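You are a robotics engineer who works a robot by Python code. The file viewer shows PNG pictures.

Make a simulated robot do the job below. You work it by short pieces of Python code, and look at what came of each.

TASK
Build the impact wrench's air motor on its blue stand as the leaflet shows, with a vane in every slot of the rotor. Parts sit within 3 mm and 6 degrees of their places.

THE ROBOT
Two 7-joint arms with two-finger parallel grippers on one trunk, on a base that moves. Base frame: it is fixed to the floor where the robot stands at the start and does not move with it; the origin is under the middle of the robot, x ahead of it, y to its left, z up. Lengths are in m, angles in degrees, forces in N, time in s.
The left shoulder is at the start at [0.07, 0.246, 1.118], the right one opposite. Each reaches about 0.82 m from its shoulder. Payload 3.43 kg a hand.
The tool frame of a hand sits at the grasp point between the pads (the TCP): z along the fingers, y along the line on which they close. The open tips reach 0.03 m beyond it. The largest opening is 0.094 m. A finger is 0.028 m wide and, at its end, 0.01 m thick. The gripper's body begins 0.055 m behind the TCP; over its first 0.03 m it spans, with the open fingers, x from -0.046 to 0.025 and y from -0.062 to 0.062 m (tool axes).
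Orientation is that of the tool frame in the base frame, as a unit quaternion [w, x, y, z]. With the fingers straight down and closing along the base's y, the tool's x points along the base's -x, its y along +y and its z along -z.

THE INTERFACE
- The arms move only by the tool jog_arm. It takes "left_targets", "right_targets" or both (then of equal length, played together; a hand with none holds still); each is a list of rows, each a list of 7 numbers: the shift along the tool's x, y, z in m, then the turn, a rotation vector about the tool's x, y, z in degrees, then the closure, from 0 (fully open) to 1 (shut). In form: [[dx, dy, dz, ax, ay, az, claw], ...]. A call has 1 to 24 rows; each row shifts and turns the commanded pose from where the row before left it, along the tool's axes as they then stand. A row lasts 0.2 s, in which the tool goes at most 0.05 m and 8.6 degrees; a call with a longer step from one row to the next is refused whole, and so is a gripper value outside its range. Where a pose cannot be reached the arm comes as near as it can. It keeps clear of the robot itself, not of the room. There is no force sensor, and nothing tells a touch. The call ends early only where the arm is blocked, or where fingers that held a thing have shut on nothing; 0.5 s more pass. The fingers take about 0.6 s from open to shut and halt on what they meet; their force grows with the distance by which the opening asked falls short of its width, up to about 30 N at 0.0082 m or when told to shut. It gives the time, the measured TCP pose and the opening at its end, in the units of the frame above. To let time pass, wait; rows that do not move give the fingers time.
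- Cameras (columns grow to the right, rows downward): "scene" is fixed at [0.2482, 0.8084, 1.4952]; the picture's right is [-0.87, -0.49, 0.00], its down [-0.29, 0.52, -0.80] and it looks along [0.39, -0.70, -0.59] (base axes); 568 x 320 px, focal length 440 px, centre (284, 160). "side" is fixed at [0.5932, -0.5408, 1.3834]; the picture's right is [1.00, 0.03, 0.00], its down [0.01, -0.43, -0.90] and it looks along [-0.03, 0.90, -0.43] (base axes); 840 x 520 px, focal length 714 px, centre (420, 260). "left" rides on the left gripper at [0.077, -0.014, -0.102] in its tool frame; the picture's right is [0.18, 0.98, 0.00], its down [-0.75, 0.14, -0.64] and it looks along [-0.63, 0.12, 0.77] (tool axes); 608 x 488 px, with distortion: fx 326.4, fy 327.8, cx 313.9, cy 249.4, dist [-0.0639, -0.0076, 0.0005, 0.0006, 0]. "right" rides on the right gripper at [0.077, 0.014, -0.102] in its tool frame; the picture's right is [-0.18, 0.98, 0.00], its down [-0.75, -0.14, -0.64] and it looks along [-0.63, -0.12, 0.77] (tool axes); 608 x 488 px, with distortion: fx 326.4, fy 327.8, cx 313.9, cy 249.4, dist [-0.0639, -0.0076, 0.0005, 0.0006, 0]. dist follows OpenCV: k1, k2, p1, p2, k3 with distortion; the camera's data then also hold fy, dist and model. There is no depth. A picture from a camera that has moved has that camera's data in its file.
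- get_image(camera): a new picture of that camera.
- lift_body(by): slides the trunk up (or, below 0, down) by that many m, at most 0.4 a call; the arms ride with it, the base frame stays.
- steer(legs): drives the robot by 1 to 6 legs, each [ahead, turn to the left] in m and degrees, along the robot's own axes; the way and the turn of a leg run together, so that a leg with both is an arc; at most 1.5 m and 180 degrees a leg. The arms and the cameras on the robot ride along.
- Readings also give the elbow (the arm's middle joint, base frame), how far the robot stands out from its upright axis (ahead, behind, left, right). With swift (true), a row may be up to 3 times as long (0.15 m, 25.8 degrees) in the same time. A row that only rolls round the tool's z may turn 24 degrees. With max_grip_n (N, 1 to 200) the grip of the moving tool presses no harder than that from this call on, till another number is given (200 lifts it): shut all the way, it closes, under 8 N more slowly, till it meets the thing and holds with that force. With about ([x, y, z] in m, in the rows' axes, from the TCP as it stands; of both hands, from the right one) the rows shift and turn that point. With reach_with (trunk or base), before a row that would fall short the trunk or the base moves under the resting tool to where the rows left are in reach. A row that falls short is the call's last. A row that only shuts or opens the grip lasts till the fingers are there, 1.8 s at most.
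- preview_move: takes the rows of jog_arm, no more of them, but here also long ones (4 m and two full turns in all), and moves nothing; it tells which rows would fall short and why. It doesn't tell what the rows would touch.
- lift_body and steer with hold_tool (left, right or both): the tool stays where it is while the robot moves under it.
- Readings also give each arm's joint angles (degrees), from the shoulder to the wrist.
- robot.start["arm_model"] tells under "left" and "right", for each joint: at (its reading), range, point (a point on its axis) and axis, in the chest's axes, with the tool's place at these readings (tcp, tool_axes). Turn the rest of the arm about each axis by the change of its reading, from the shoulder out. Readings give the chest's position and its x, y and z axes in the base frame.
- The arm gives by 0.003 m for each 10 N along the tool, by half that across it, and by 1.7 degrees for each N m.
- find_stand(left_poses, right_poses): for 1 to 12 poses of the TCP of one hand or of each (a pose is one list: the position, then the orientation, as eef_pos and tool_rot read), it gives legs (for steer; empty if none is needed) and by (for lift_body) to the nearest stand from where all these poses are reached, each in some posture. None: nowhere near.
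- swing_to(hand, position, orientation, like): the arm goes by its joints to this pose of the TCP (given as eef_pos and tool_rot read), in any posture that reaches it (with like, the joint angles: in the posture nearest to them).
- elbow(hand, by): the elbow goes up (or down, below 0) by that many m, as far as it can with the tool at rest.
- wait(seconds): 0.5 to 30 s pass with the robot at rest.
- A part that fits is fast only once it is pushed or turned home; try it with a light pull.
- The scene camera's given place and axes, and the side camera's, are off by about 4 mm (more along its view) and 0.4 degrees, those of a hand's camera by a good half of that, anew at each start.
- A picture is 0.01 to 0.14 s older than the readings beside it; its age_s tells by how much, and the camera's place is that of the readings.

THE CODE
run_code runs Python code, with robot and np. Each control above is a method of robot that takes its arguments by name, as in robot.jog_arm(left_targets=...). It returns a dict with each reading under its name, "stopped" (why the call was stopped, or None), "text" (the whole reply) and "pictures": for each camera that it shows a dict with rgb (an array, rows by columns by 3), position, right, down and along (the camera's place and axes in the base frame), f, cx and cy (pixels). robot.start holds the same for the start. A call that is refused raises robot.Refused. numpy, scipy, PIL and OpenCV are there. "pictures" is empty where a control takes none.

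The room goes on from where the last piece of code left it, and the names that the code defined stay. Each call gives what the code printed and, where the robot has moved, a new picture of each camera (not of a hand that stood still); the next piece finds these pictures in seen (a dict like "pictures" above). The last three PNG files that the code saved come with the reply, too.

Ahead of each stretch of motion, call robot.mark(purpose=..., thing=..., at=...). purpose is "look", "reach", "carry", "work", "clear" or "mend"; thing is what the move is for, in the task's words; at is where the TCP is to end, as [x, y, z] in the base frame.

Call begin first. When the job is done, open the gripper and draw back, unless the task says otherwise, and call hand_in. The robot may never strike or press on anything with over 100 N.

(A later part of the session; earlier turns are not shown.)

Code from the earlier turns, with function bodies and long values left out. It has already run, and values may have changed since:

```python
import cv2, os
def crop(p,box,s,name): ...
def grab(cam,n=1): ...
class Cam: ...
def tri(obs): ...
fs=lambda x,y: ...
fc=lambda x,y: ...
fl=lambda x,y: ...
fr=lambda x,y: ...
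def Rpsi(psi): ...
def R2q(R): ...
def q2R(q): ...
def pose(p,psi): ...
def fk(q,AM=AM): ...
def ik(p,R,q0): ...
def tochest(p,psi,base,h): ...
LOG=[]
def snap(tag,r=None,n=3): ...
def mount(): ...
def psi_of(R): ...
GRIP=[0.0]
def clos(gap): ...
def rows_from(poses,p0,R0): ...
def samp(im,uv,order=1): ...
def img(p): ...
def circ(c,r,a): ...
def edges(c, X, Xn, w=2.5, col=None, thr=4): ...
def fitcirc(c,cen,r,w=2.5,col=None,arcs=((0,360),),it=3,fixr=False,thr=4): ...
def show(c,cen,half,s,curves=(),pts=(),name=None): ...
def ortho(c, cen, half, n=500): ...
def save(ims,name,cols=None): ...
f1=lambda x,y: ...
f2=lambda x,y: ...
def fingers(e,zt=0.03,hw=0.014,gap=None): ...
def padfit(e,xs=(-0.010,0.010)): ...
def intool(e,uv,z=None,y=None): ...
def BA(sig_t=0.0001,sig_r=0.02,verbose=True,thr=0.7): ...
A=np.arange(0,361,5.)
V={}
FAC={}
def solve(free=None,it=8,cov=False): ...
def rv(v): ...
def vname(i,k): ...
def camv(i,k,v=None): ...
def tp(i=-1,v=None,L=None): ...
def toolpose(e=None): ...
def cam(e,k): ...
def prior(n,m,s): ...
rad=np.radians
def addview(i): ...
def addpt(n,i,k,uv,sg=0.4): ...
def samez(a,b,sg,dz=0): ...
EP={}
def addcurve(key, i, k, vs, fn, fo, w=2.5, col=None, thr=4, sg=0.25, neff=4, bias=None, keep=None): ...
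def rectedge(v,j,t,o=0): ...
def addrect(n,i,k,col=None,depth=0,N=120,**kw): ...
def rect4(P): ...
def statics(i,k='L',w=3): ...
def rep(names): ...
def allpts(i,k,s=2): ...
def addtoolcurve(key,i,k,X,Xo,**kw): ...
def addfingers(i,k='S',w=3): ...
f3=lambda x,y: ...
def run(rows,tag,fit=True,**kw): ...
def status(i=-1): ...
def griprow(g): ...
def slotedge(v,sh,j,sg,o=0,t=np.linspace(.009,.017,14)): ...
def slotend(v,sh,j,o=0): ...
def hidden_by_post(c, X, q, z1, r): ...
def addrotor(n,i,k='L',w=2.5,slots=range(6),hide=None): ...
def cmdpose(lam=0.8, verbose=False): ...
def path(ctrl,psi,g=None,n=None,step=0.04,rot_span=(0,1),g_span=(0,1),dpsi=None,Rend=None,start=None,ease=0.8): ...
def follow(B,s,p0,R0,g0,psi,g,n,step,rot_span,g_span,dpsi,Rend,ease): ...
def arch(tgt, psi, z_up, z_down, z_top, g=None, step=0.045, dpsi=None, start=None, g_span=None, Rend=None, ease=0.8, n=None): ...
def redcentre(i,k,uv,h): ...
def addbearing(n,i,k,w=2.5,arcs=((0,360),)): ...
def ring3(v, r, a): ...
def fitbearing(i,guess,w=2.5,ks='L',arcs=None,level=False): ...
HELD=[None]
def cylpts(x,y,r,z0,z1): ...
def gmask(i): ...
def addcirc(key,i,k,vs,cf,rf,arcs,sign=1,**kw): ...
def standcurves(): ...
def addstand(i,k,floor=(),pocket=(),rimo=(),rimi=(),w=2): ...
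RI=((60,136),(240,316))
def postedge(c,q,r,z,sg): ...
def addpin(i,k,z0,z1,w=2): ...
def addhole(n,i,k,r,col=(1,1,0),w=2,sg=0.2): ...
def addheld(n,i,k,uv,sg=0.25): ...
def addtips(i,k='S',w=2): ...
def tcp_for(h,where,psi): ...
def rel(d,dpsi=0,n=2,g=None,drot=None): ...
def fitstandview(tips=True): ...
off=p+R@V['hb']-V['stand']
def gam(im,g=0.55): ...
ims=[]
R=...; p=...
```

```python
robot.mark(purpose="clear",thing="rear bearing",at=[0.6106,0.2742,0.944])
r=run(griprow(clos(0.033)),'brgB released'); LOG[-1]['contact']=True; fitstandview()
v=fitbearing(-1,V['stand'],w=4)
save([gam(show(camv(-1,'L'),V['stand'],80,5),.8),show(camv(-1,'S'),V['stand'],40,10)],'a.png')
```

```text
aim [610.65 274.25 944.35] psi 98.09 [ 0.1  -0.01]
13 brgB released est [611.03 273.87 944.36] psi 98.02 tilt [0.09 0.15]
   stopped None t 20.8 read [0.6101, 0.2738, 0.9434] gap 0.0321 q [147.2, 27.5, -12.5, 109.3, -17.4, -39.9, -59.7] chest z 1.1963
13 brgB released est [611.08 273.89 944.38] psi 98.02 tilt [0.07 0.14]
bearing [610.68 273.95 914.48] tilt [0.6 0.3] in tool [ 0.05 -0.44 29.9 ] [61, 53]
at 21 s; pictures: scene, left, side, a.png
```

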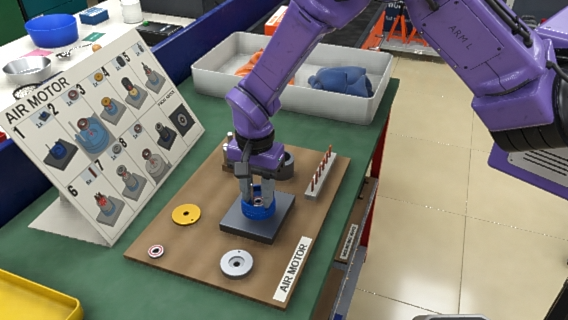

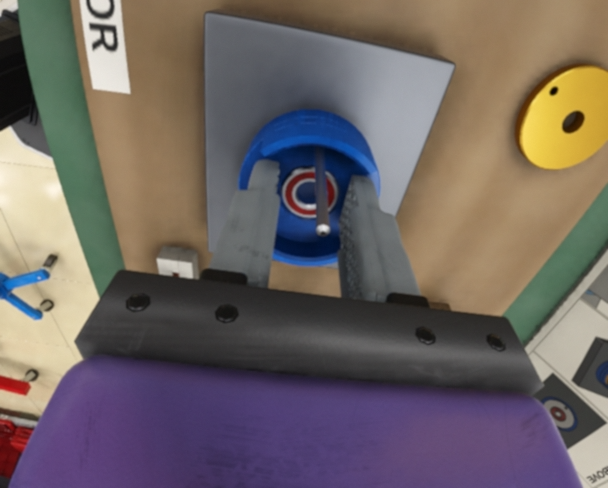

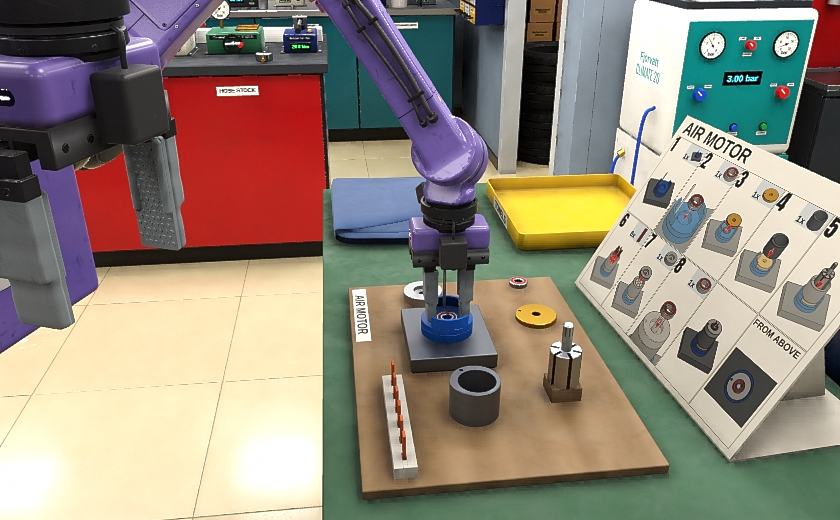

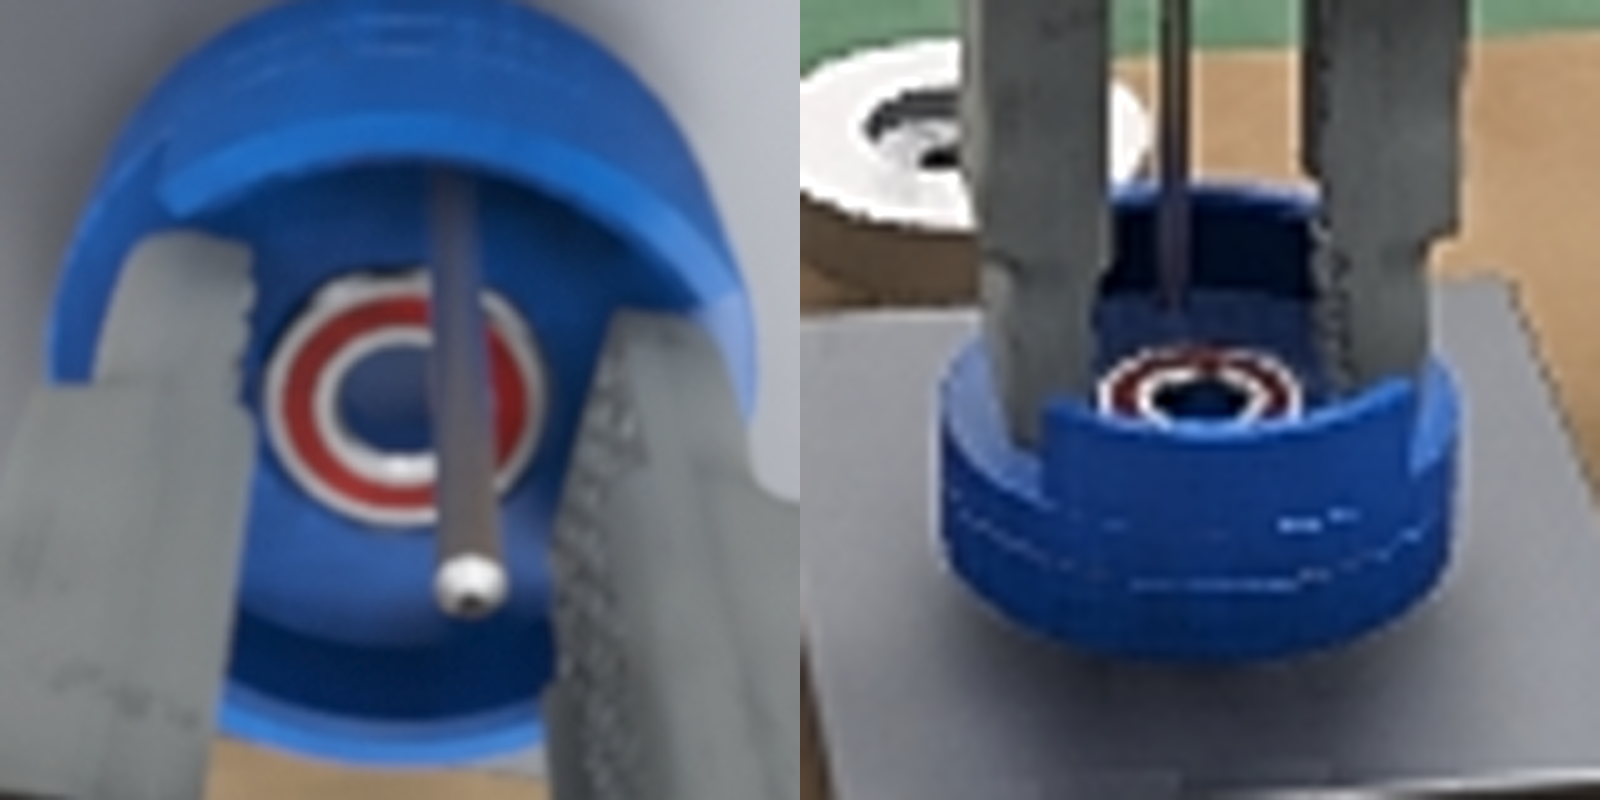

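```python
c=camv(13,'S'); ims=[]
for z in (0.9124,0.914):
    s=np.r_[V['stand'][:2],z]
    cs=[circ(s,.0295,np.arange(50,140,3.)),circ([*V['pin'][:2],z],.002,np.arange(180,361,10.)),circ(s,.0135,A),circ(s,.033,np.arange(140,240,3.))]
    ims.append(gam(show(c,V['stand'],32,14,cs),.7))
c=camv(13,'L')
for z in (0.9124,0.914):
    s=np.r_[V['stand'][:2],z]
    ims.append(gam(show(c,V['stand'],74,6,[circ(s,.0295,np.arange(230,320,3.)),circ(s,.0142,A)]),.7))
save(ims,'a.png',2)
v=fitbearing(13,v,ks='LS',level=True)
```

```text
bearing [610.86 273.26 913.24] tilt [-0. -0.] in tool [-0.66 -0.36 31.14] [60, 54, 44, 63]
at 21 s; pictures: a.png
```

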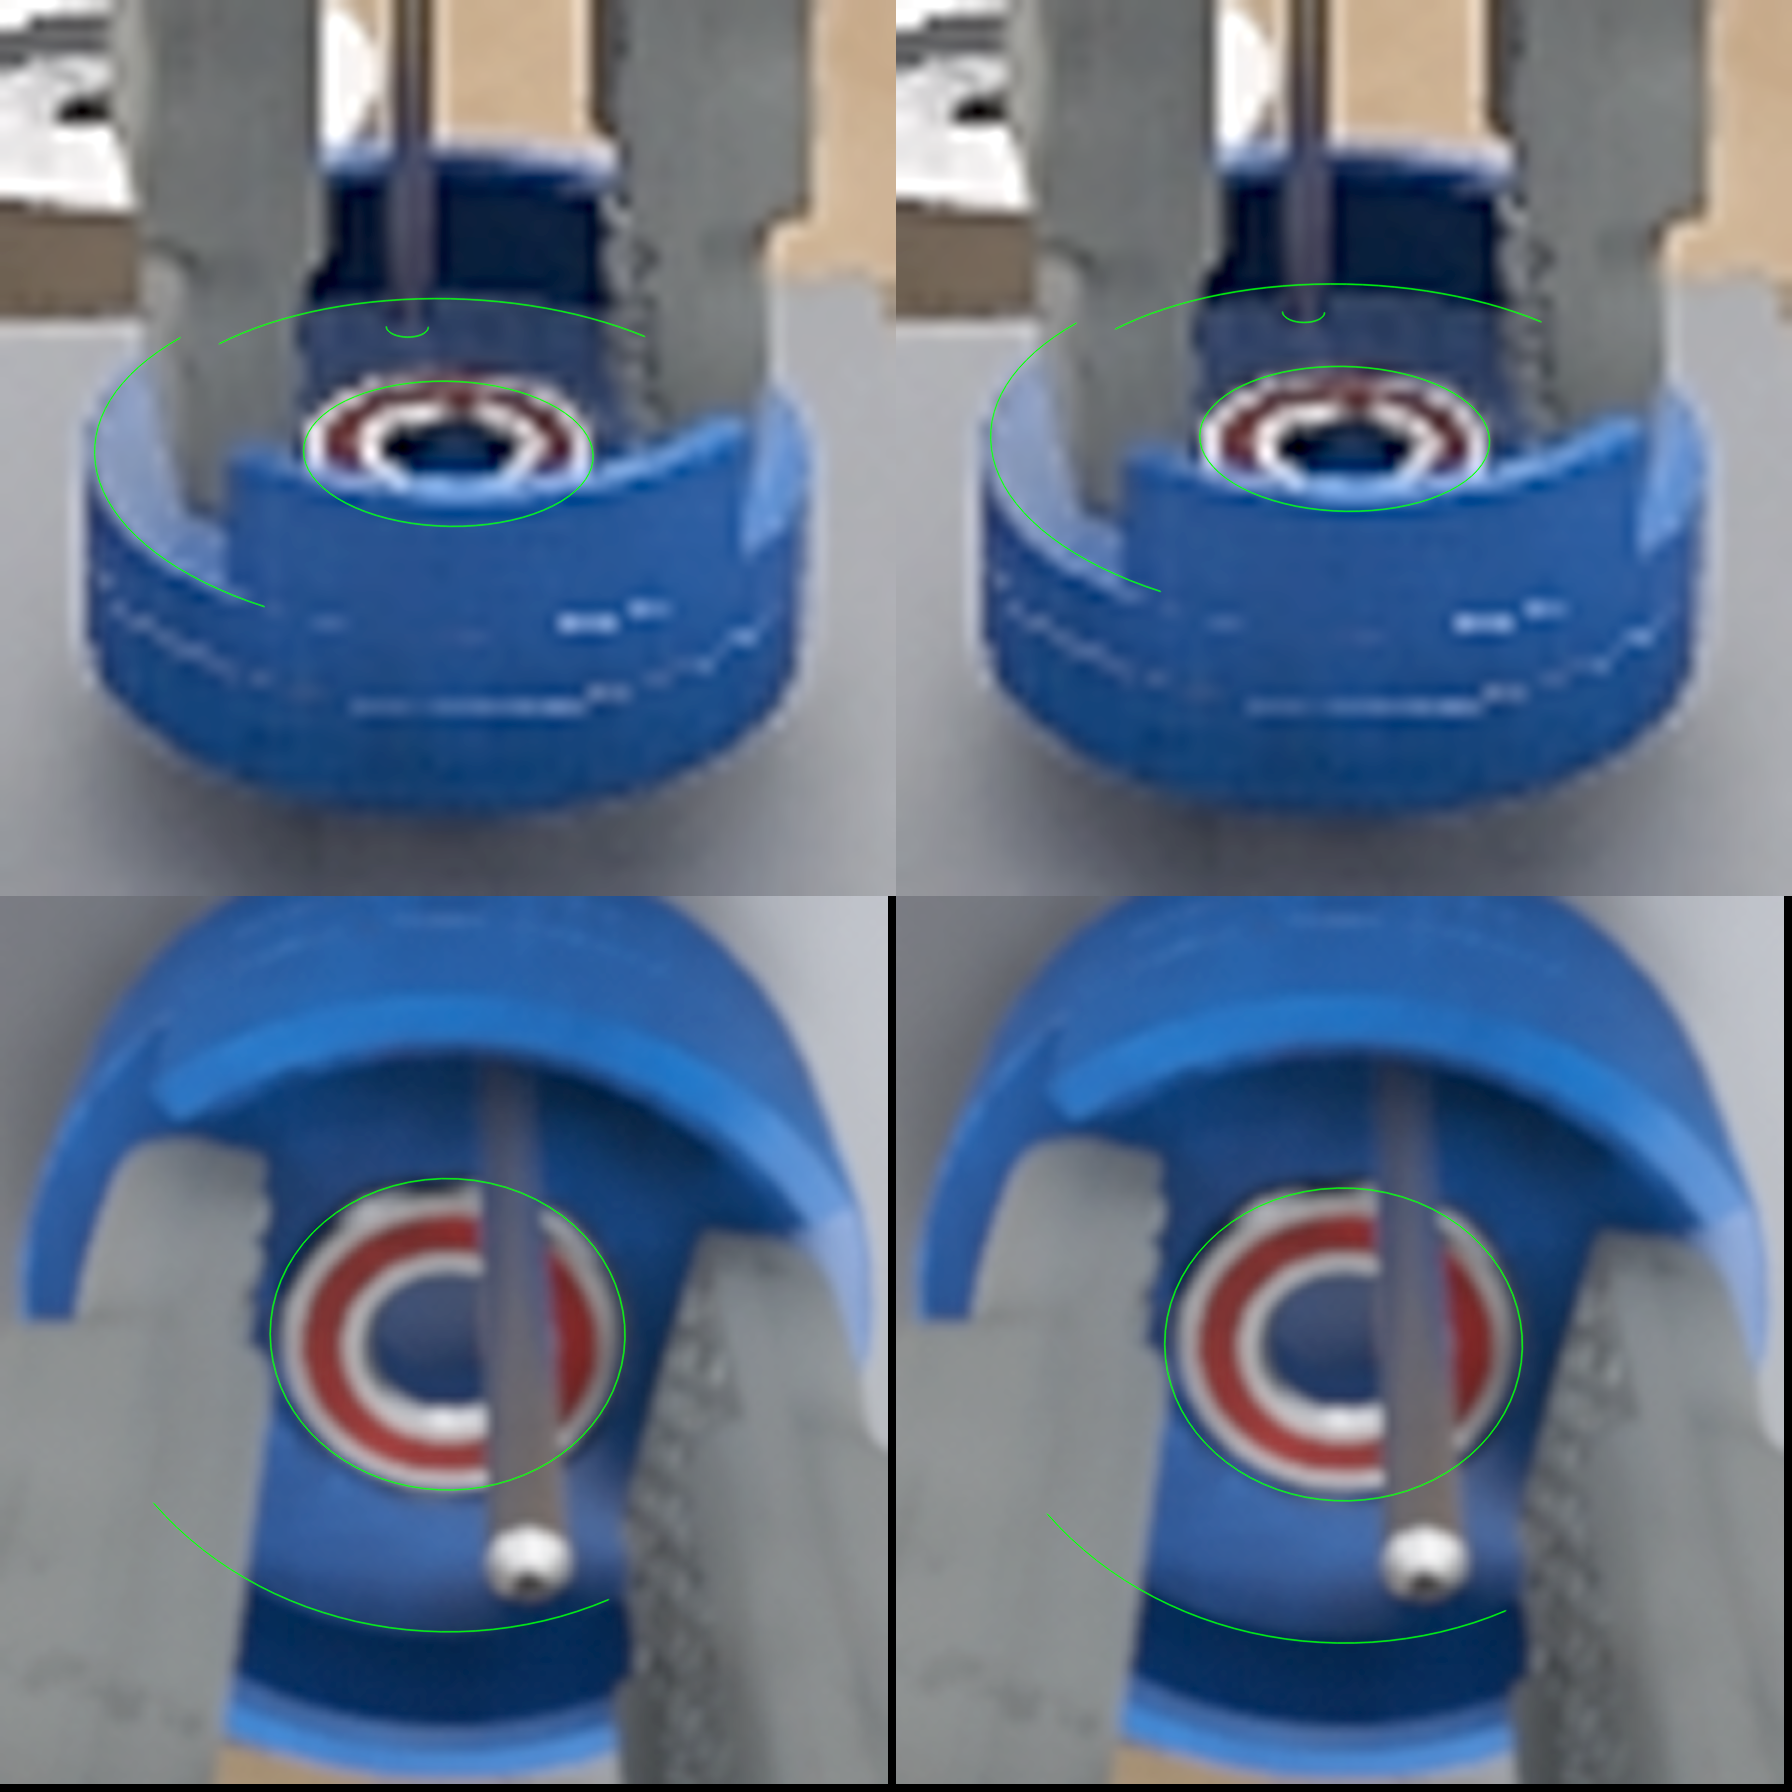

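```python
HELD[0]=None
def holedir(a,b): d=V[b]-V[a]; return np.degrees(np.arctan2(d[1],d[0]))%360
q=V['gold']; psi=holedir('gold','goldh'); tgt=[q[0],q[1],q[2]-0.0045+0.03]
robot.mark(purpose="reach",thing="gold rear end plate",at=tgt)
rows=arch(tgt,psi,1.0,0.97,1.025,g=clos(0.072)); print(len(rows),robot.preview_move(left_targets=rows)['text'])
r=run(rows,'at gold')
n=vname(-1,'L')
addhole('gold',-1,'L',.006,w=4); solve([n]); addhole('gold',-1,'L',.006); addhole('goldh',-1,'L',.002); print(addfingers(-1)); print(solve()); status(); p,R=tp(); print('in tool',R.T@(V['gold']-p),R.T@(V['goldh']-p)); rep(['gold','board',n])
save([show(camv(-1,'L'),V['gold'],100,4),show(camv(-1,'S'),V['gold'],40,10,fingers(LOG[-1]),[E for key,E in EP.items() if key[1:]==(len(LOG)-1,'S')])],'a.png')
```

```text
17 every row is in reach
aim [739.27 343.27 907.09] psi 158.39 [0.03 0.21]
14 at gold est [736.66 343.13 903.92] psi 158.46 tilt [0.02 0.15]
   stopped None t 24.7 read [0.7366, 0.3432, 0.9038] gap 0.0705 q [118.7, 26.6, -12.5, 67.1, 13.1, -56.3, -19.5] chest z 1.1963
gold [-0.13  0.83  0.  ] r 6.11 res 0.00 n 90
gold [-0.14  0.08  0.  ] r 6.14 res 0.00 n 90
goldh [-0.11 -0.02  0.  ] r 2.18 res 0.04 n 90
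[np.int64(8)]
(np.float64(334.0), 8121)
14 at gold est [735.91 342.84 904.23] psi 158.48 tilt [-0.03  0.15]
in tool [-0.001   0.0015  0.0254] [0.0229 0.0014 0.0254]
gold [737.38 343.91 878.84] [0.33 0.27 0.36]
board [650.56 239.   870.18 145.98 159.07 219.04] [0.25 0.25 0.31 1.18 0.19 0.24]
V14 [-0.69  3.55  3.54 -0.34  0.83 -2.65] [1.26 1.47 1.1  0.32 0.34 0.34]
at 25 s; pictures: scene, left, side, a.png
```

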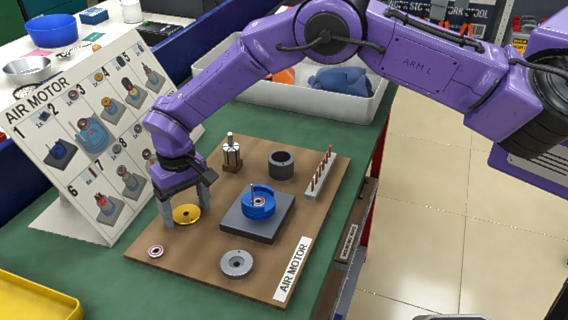

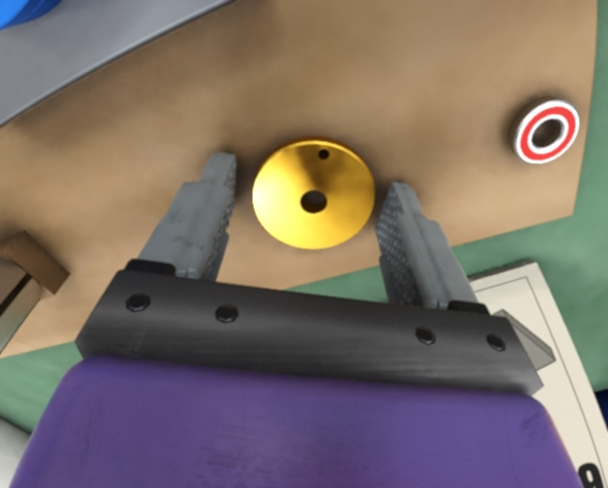

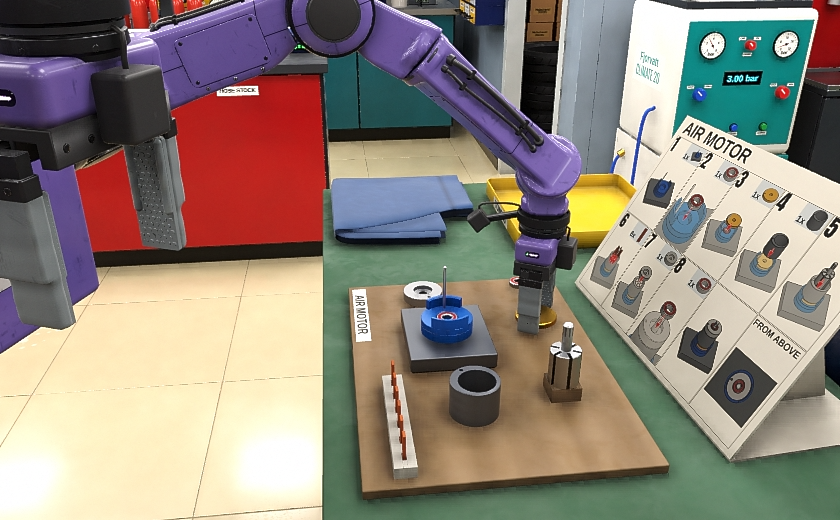

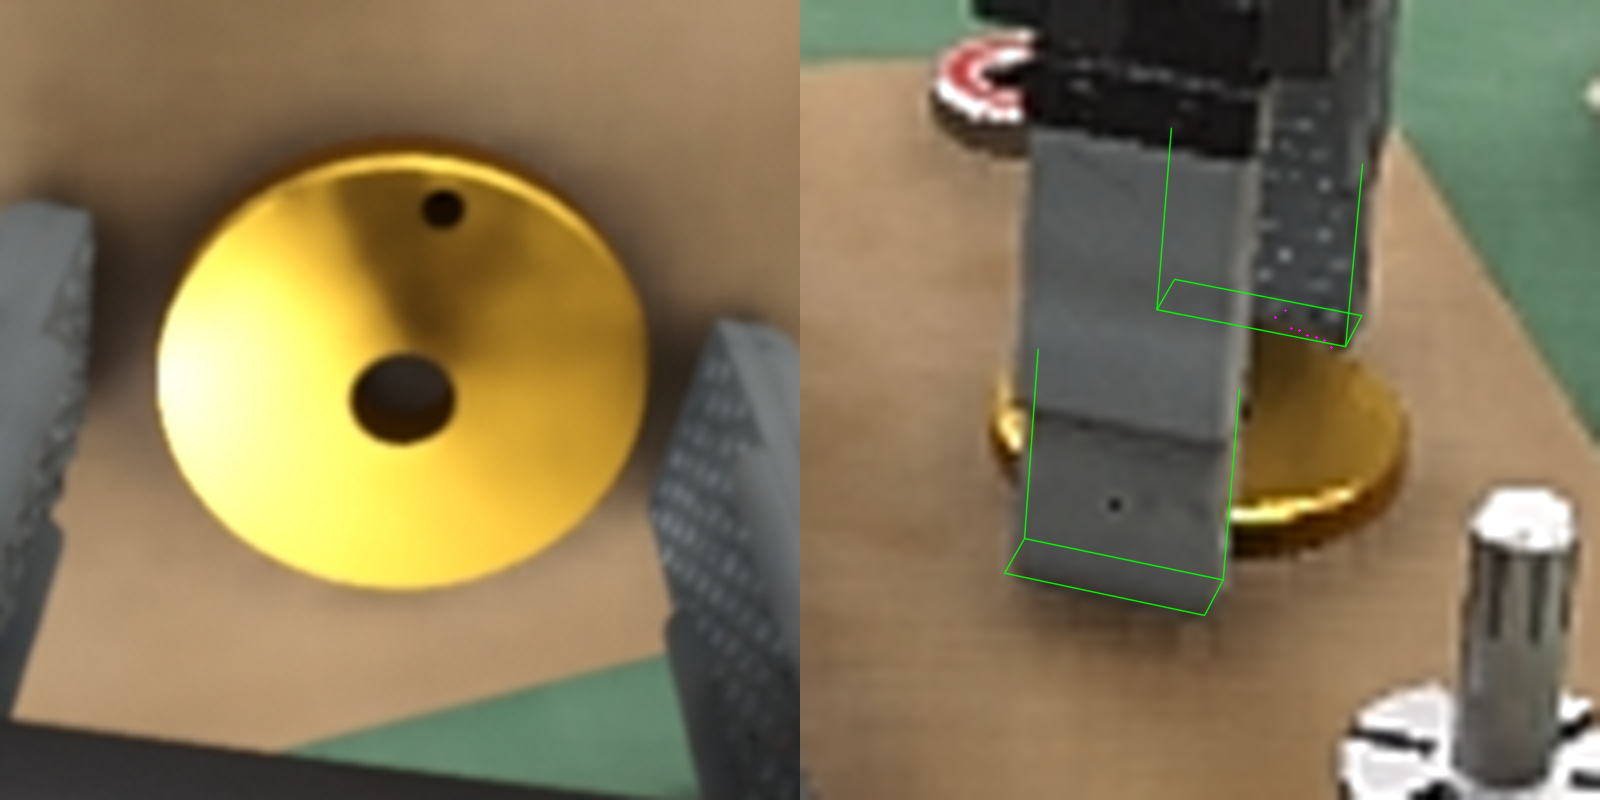

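```python
FAC.pop(('ftip',14,'S')); print(addbearing('brgA',14,'L',3)); solve(['V14','brgA']); addbearing('brgA',14,'L',2)
for i in (10,11): addhole('gold',i,'L',.006); addhole('goldh',i,'L',.002)
print(solve()); status(); rep(['gold','brgA','board','stand','pin','L'])
p,R=tp(); d=V['gold']+[0,0,0.03-0.0068]-p; print(d)
r=run(rel(d)+griprow(1),'grip gold',max_grip_n=20)
n=vname(-1,'L'); addbearing('brgA',-1,'L',4); solve([n]); addbearing('brgA',-1,'L',2); solve([n]); status()
def inhand(i,h,r,col=(1,1,0),w=3,arcs=((0,360),)):
    p,R=tp(i); c=camv(i,'L'); cen,rr,res,E=fitcirc(c,p+R@np.array(h),r,w=w,col=col,arcs=arcs); h2=R.T@(cen-p); print('in hand',(h2*1e3).round(2),'r %.2f res %.2f n %d'%(rr*1e3,res,len(E))); return h2
p,R=tp(); z=(R.T@(V['gold']-p))[2]; HG=inhand(-1,[0,0,z],.006); HGH=inhand(-1,HG+[.024,0,0],.0022)
```

```text
(np.int64(72), np.int64(72))
gold [ 0.04 -0.01  0.  ] r 6.11 res 0.00 n 90
goldh [-0.01 -0.02  0.  ] r 2.02 res 0.00 n 90
gold [-0.01 -0.06  0.  ] r 6.12 res 0.01 n 90
goldh [-0.05 -0.06  0.  ] r 2.02 res 0.00 n 90
(np.float64(335.1), 8265)
14 at gold est [735.93 342.82 904.18] psi 158.47 tilt [-0.03  0.15]
gold [737.38 343.89 878.84] [0.32 0.26 0.34]
brgA [722.83 447.11 879.08] [0.4  0.33 0.33]
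board [650.55 238.95 870.19 146.07 159.06 219.  ] [0.25 0.25 0.31 1.17 0.19 0.24]
stand [610.25 273.34 911.82] [0.24 0.24 0.34]
pin [606.58 297.28 973.69] [0.26 0.32 0.52]
L [-1.34  3.83  2.31  1.16  0.47 -3.14] [0.65 0.96 1.   0.31 0.31 0.3 ]
[ 0.0014  0.0011 -0.0021]
aim [737.38 343.9  902.04] psi 158.47 [-0.03  0.15]
15 grip gold est [737.58 344.96 902.73] psi 158.48 tilt [-0.01  0.07]
   stopped None t 26.1 read [0.7383, 0.3449, 0.9018] gap 0.0573 q [118.0, 26.9, -12.2, 66.1, 13.3, -56.8, -19.6] chest z 1.1963
15 grip gold est [737.59 344.91 902.77] psi 158.48 tilt [-0.02  0.08]
in hand [-0.09  0.05 23.93] r 6.15 res 0.05 n 90
in hand [23.73 -0.12 23.93] r 2.19 res 0.00 n 90
at 26 s; pictures: scene, left, side
```

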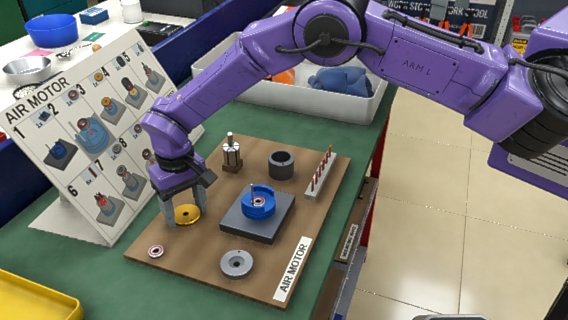

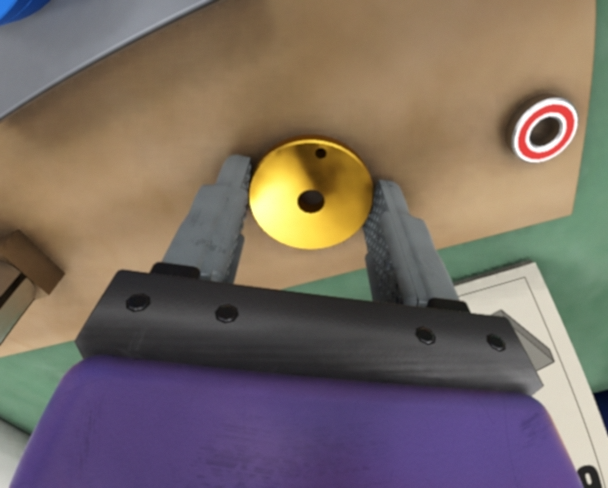

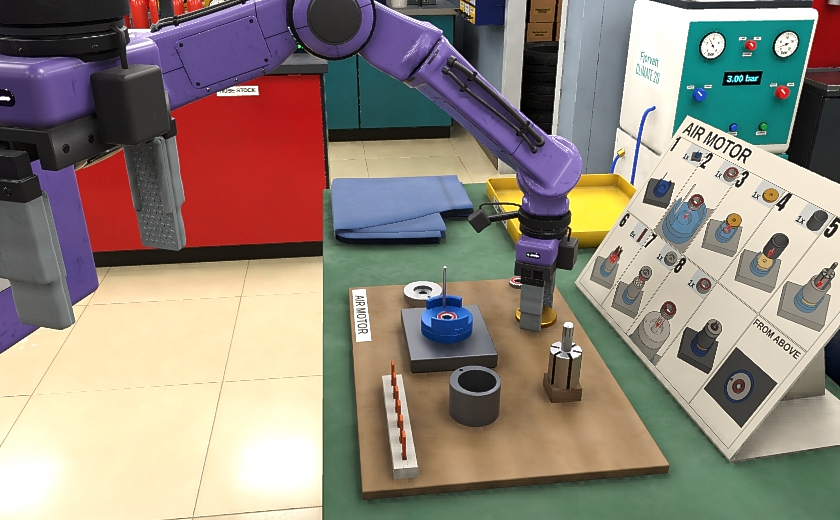

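```python
HELD[0]=cylpts(0,0,.029,.023,.032)
PSI=holedir('stand','pin'); print(PSI)
hpsi=np.degrees(np.arctan2(HGH[1]-HG[1],HGH[0]-HG[0])); psi=98.4+hpsi
tgt=tcp_for(HG,[*V['stand'][:2],0.975+0.008+0.022],psi)
robot.mark(purpose="carry",thing="gold rear end plate",at=[float(x) for x in tgt])
r=run([[0,0,-0.002,0,0,0,1],[0,0,-0.005,0,0,0,1],[0,0,-0.008,0,0,0,1]],'lift gold')
h1=inhand(-1,HG,.006); h2=inhand(-1,HGH,.0022)
if r['left_finger_gap']>0.055 and np.abs(h1-HG).max()<4e-4 and np.abs(h2-HGH).max()<4e-4:
    rows=arch(tgt,psi,0.97,1.045,1.065,step=0.04)
    r=run(rows,'gold over pin'); fitstandview()
    h1=inhand(-1,HG,.006); h2=inhand(-1,HGH,.0022)
    p,R=tp(); print((p+R@h1-V['stand'])*1e3,(p+R@h2-V['pin'])*1e3)
    save([show(camv(-1,'L'),V['pin'],110,4),show(camv(-1,'S'),V['pin'],44,10)],'a.png')
```

```text
98.71004342875743
aim [737.6  344.89 917.77] psi 158.48 [-0.02  0.08]
16 lift gold est [737.9  344.76 917.43] psi 158.50 tilt [-0.07  0.07]
   stopped None t 27.2 read [0.7388, 0.3452, 0.9166] gap 0.0573 q [120.3, 26.7, -12.9, 67.0, 13.3, -58.1, -19.0] chest z 1.1963
in hand [-0.12  0.03 23.93] r 6.12 res 0.05 n 90
in hand [23.74 -0.16 23.93] r 2.28 res 0.04 n 90
aim [ 610.    273.62 1028.89] psi 97.96 [-0.04  0.01]
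17 gold over pin est [ 609.02  272.98 1028.23] psi 98.18 tilt [0.17 0.12]
   stopped None t 30.3 read [0.6089, 0.2726, 1.0288] gap 0.0573 q [160.7, 24.9, -14.4, 110.9, -11.0, -53.2, -57.7] chest z 1.1966
17 gold over pin est [ 608.91  272.95 1028.16] psi 98.18 tilt [0.19 0.13]
in hand [-0.05 -0.02 23.93] r 6.24 res 0.05 n 88
in hand [23.93 -0.15 23.93] r 2.34 res 0.04 n 66
[-1.2742 -0.3887 92.4054] [-1.1543 -0.6179 30.5694]
at 30 s; pictures: scene, left, side, a.png
```

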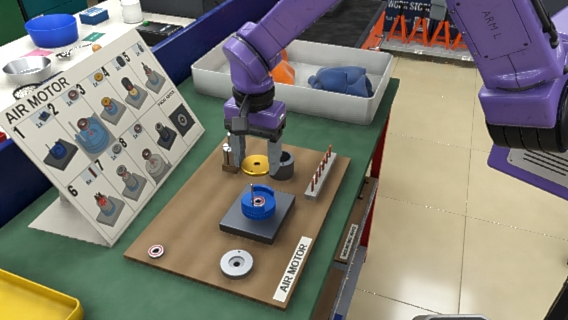

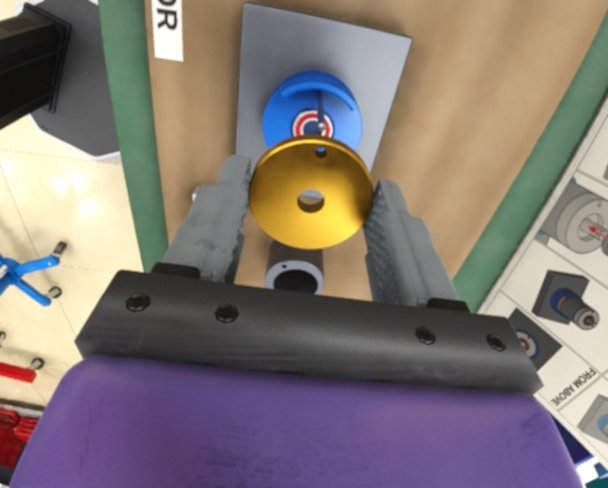

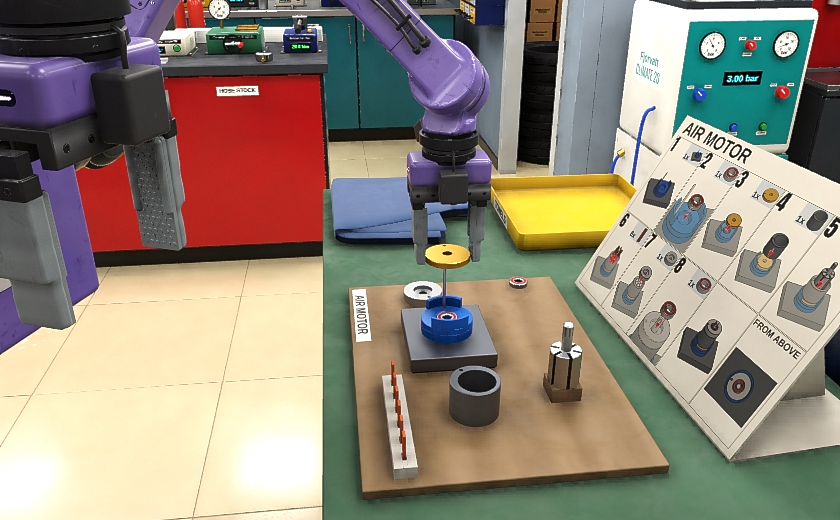

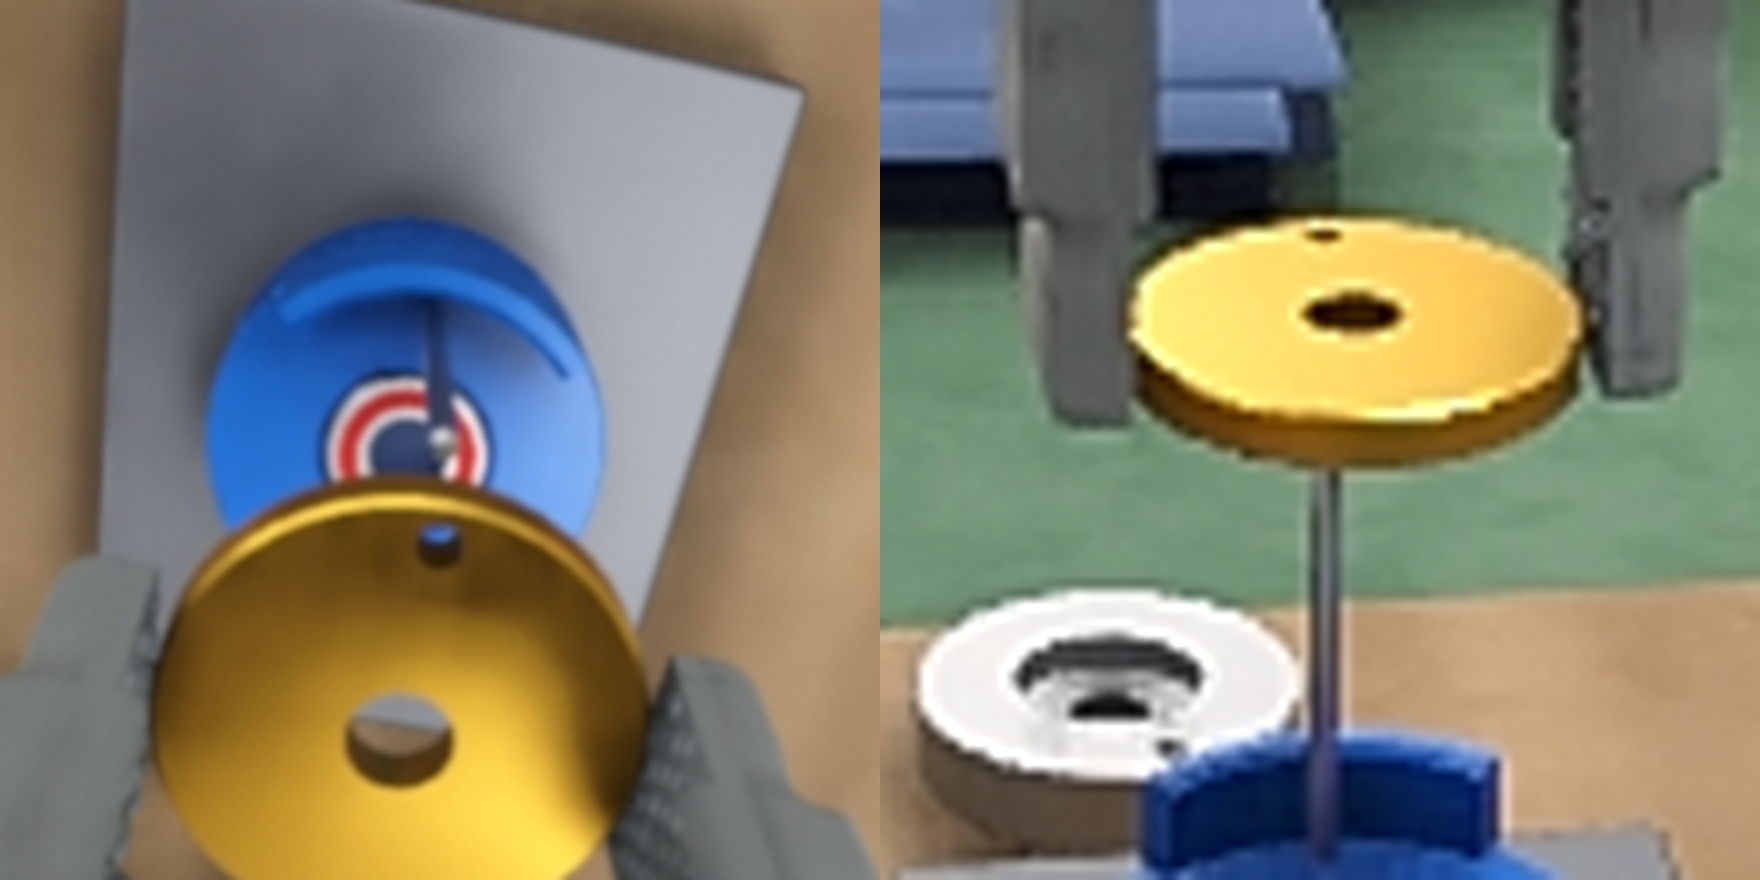

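```python
def darkdot(i,k,uv,h=3):
    im=cv2.GaussianBlur(img(LOG[i][k]).mean(2),(0,0),0.7); g=np.arange(-h,h+.01,.1); U=np.stack(np.meshgrid(uv[0]+g,uv[1]+g),-1)
    Lp=samp(cv2.Laplacian(cv2.GaussianBlur(im,(0,0),1.0),cv2.CV_32F)[...,None],U,3)[...,0]; return U.reshape(-1,2)[Lp.argmax()]
o=[]
for i in (9,10,11,12,13):
    c=camv(i,'L'); u=c.proj(V['pin']+[0,0,.0012]); uv=darkdot(i,'L',u); o.append((i,uv))
X,res=tri([(camv(i,'L'),uv) for i,uv in o]); print(X,res)
V['pintip']=X
for i,uv in o: addpt('pintip',i,'L',uv,0.4)
FAC['pinaxis']=(['pin','pintip'],lambda a,b:(a[:2]-b[:2])/0.0001,None)
V['brg1']=np.r_[V['stand'][:2],0.9128]; print(addbearing('brg1',13,'L',2),addbearing('brg1',17,'L',2),addbearing('brg1',17,'S',1.2),addbearing('brg1',17,'C',1.0))
V['hg']=HG.copy(); V['hgh']=HGH.copy()
def rayprior(n,i,h,sz=0.0003):
    p,R=tp(i); o=R.T@(camv(i,'L').t-p); d=(h-o)/(h-o)[2]; h=h.copy()
    FAC[('prior',n)]=([n],lambda x:np.r_[(x-h-d*(x-h)[2])[:2]/5e-5,(x-h)[2]/sz],None)
rayprior('hg',15,HG); rayprior('hgh',15,HGH); samez('hg','hgh',1e-4)
def sideheld(n,r,col=(1,1,0),k='S',i=-1,sg=0.25):
    p,R=tp(i); c=camv(i,k); X=p+R@V[n]; cen,rr,res,E=fitcirc(c,X,r,w=1.5,col=col); print('side',n,(c.proj(cen)-c.proj(X)).round(2),len(E)); addheld(n,i,k,c.proj(cen),sg)
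sideheld('hg',.006); sideheld('hg',.0055,k='C',sg=0.3)
print(solve()); rep(['stand','brg1','pin','pintip','hg','hgh']); print(holedir('stand','pin'),np.hypot(*(V['pin']-V['stand'])[:2]))
def offs(a,b):
    p,R=tp(); o1=p+R@V[a]-V['stand']; o2=p+R@V[b]-V['pintip']; print('centre',(o1*1e3).round(2),'hole',(o2*1e3).round(2)); return o1,o2
o1,o2=offs('hg','hgh'); _=cmdpose(verbose=True)
```

```text
[0.607  0.2965 0.9739] [array([ 0.5, -0. ]), array([-0.3,  0.3]), array([-0.3, -0.2]), array([-0.2,  0. ]), array([ 0. , -0.2])]
(0, 0) (np.int64(33), np.int64(34)) (np.int64(46), np.int64(62)) (np.int64(46), np.int64(41))
side hg [-0.1 -0.1] 90
side hg [ 0.05 -0.16] 90
(np.float64(412.3), 9421)
stand [610.25 273.32 911.68] [0.21 0.22 0.32]
brg1 [610.44 273.17 912.77] [0.22 0.23 0.29]
pin [606.65 297.13 973.58] [0.23 0.29 0.51]
pintip [606.7  297.12 974.77] [0.23 0.3  0.41]
hg [-0.04  0.04 23.86] [0.12 0.05 0.18]
hgh [23.76 -0.13 23.87] [0.09 0.05 0.19]
98.58158976072052 0.024084811942601782
centre [-1.22 -0.41 92.52] hole [-1.24 -0.69 29.47]
  dev [0.75 0.26 0.36] [-0.09  0.    0.03]
  dev [0.57 0.29 0.96] [0.2  0.25 0.21]
  dev [0.35 1.1  1.19] [-0.02  0.06  0.17]
  dev [ 1.16  0.22 -0.16] [-0.07  0.04  0.15]
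  dev [ 0.11 -1.36  0.74] [-0.13 -0.   -0.04]
  dev [1.58 0.2  0.18] [-0.15 -0.03 -0.07]
  dev [1.8  0.57 0.35] [-0.18 -0.   -0.08]
  dev [-0.43 -0.67 -0.31] [ 0.05  0.05 -0.1 ]
  dev [-0.16  0.4   0.34] [-0.01  0.04 -0.08]
  dev [0.16 0.26 0.  ] [-0.02  0.09 -0.07]
  dev [-0.93 -0.28 -0.53] [ 0.1  -0.15  0.14]
at 30 s; pictures: none, as the robot has not moved
```

```python
r=run(rel([0.0008,0.0005,-0.018],n=3),'gold at pin'); fitstandview(); sideheld('hg',.006); solve([vname(-1,'L')]); o1,o2=offs('hg','hgh'); _=cmdpose(verbose=True)
```

```text
aim [ 609.74  273.42 1010.07] psi 98.20 [0.19 0.13]
18 gold at pin est [ 610.77  274.12 1010.54] psi 98.17 tilt [0.14 0.13]
   stopped None t 31.3 read [0.6104, 0.2744, 1.0112] gap 0.0573 q [158.1, 25.5, -14.2, 110.6, -12.3, -50.4, -58.2] chest z 1.1966
18 gold at pin est [ 610.69  274.1  1010.46] psi 98.17 tilt [0.16 0.13]
side hg [-0.25 -0.15] 90
centre [ 0.54  0.82 74.93] hole [ 0.54  0.55 11.88]
  dev [0.67 0.14 0.43] [-0.12  0.03  0.  ]
  dev [0.43 0.11 1.03] [0.17 0.28 0.18]
  dev [0.2  0.93 1.27] [-0.04  0.09  0.14]
  dev [ 1.02  0.05 -0.09] [-0.09  0.07  0.12]
  dev [ 0.11 -1.42  0.8 ] [-0.15  0.03 -0.06]
  dev [1.56 0.11 0.24] [-0.17  0.   -0.1 ]
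  dev [1.77 0.49 0.41] [-0.2   0.02 -0.11]
  dev [-0.44 -0.83 -0.34] [ 0.03  0.08 -0.12]
  dev [-0.17  0.23  0.31] [-0.04  0.07 -0.11]
  dev [ 0.16  0.1  -0.03] [-0.05  0.12 -0.1 ]
  dev [-0.91 -0.33 -0.46] [ 0.07 -0.12  0.12]
  dev [ 0.05  0.39 -0.06] [ 0.08 -0.09  0.09]
at 31 s; pictures: scene, left, side
```

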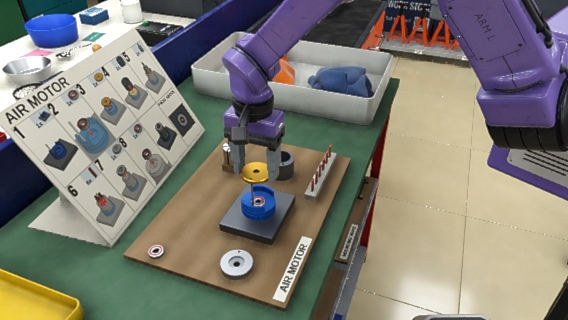

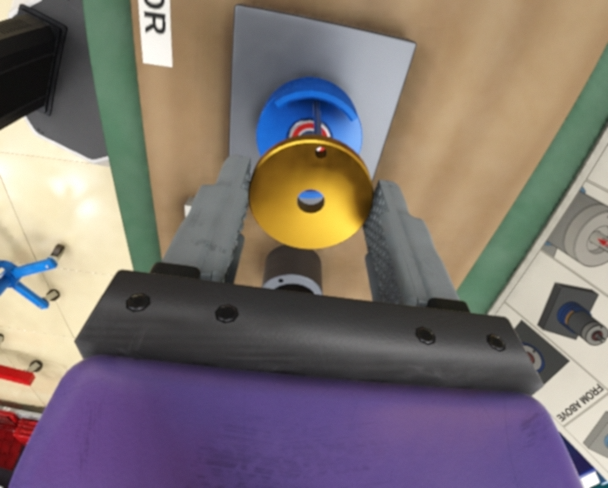

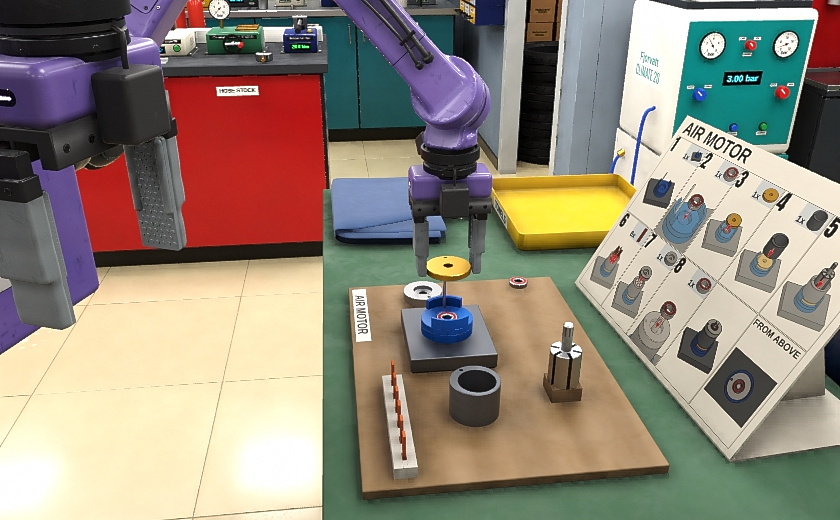

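```python
def step_gold(d,tag,n=2):
    r=run(rel(d,n=n),tag); fitstandview(); sideheld('hg',.006); solve([vname(-1,'L')]); return offs('hg','hgh')
o1,o2=step_gold([-o2[0],-o2[1]-0.0001,-0.003],'gold at pin 2')
if np.hypot(*o2[:2])<0.0005:
    o1,o2=step_gold([-o2[0],-o2[1],-0.005],'gold on pin',3)
    h1=inhand(-1,HG,.006); h2=inhand(-1,HGH,.0022)
save([gam(show(camv(-1,'L'),V['pin'],55,8),.8),show(camv(-1,'S'),V['pin'],44,10)],'a.png')
```

```text
aim [ 610.14  273.47 1007.47] psi 98.17 [0.16 0.13]
19 gold at pin 2 est [ 610.96  272.76 1008.69] psi 98.16 tilt [0.13 0.12]
   stopped None t 31.9 read [0.6112, 0.2723, 1.0084] gap 0.0573 q [157.7, 25.4, -14.1, 110.7, -12.5, -50.0, -58.2] chest z 1.1966
19 gold at pin 2 est [ 610.86  272.86 1008.61] psi 98.18 tilt [0.15 0.11]
side hg [-0.19 -0.11] 90
centre [ 0.71 -0.44 73.07] hole [ 0.7  -0.71 10.01]
at 32 s; pictures: scene, side, a.png
```

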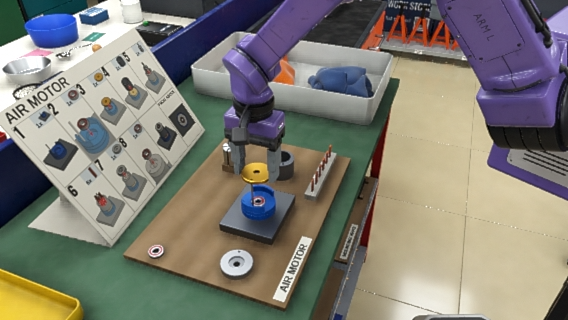

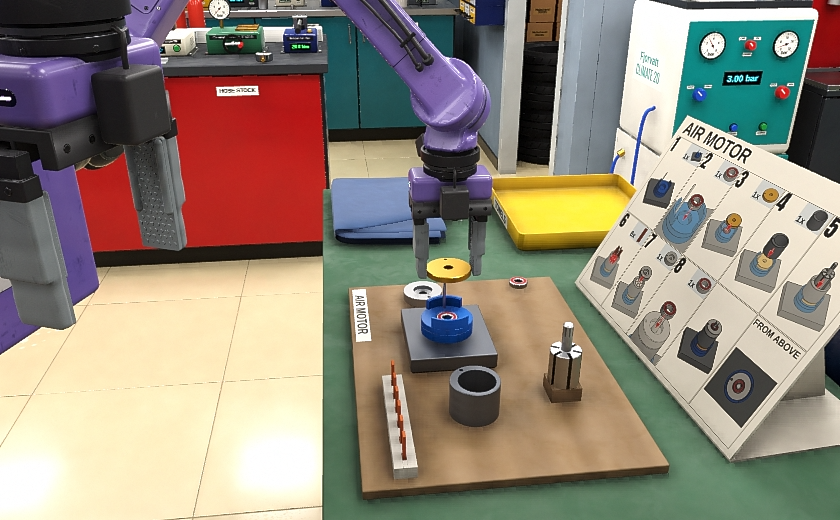

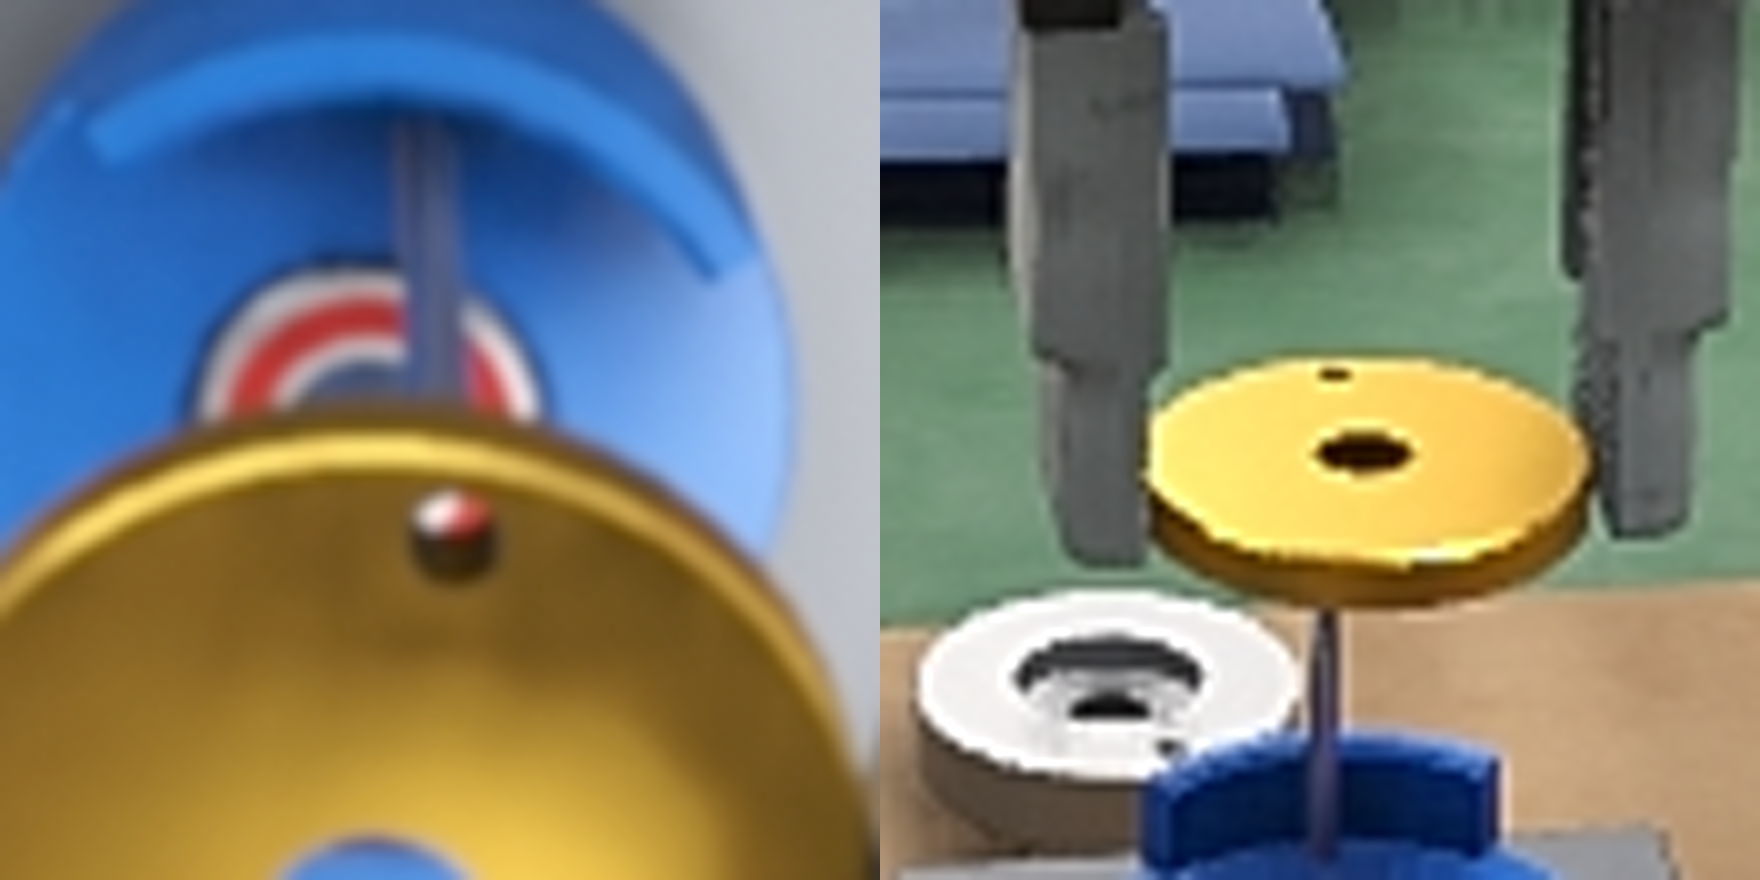

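```python
o1,o2=step_gold([-0.0006,0.0005,-0.001],'gold at pin 3',n=3); _=cmdpose(verbose=True)
```

```text
aim [ 610.24  273.37 1007.62] psi 98.18 [0.16 0.11]
20 gold at pin 3 est [ 610.97  273.29 1007.32] psi 98.20 tilt [0.18 0.11]
   stopped None t 32.8 read [0.6111, 0.2737, 1.0073] gap 0.0573 q [157.5, 25.6, -14.1, 110.6, -12.6, -49.8, -58.3] chest z 1.1966
20 gold at pin 3 est [ 610.94  273.37 1007.28] psi 98.22 tilt [0.19 0.1 ]
side hg [-0.24 -0.22] 90
centre [ 0.8   0.08 71.75] hole [ 0.78 -0.19  8.69]
  dev [-0.49  0.89  0.89] [-0.06  0.13  0.09]
  dev [ 0.34  0.02 -0.47] [-0.11  0.11  0.08]
  dev [-0.34 -1.31  0.46] [-0.17  0.07 -0.11]
  dev [ 1.07  0.21 -0.1 ] [-0.19  0.04 -0.15]
  dev [1.29 0.58 0.07] [-0.22  0.07 -0.16]
  dev [-0.9  -0.85 -0.8 ] [ 0.01  0.12 -0.17]
  dev [-0.63  0.21 -0.15] [-0.06  0.11 -0.16]
  dev [-0.29  0.08 -0.49] [-0.07  0.16 -0.15]
  dev [-1.34 -0.21 -0.8 ] [ 0.06 -0.07  0.07]
  dev [-0.39  0.51 -0.39] [ 0.06 -0.05  0.04]
  dev [ 0.32 -0.09  0.75] [ 0.03 -0.04  0.05]
  dev [ 1.   -0.07  0.43] [ 0.02 -0.08  0.09]
at 33 s; pictures: scene, side
```

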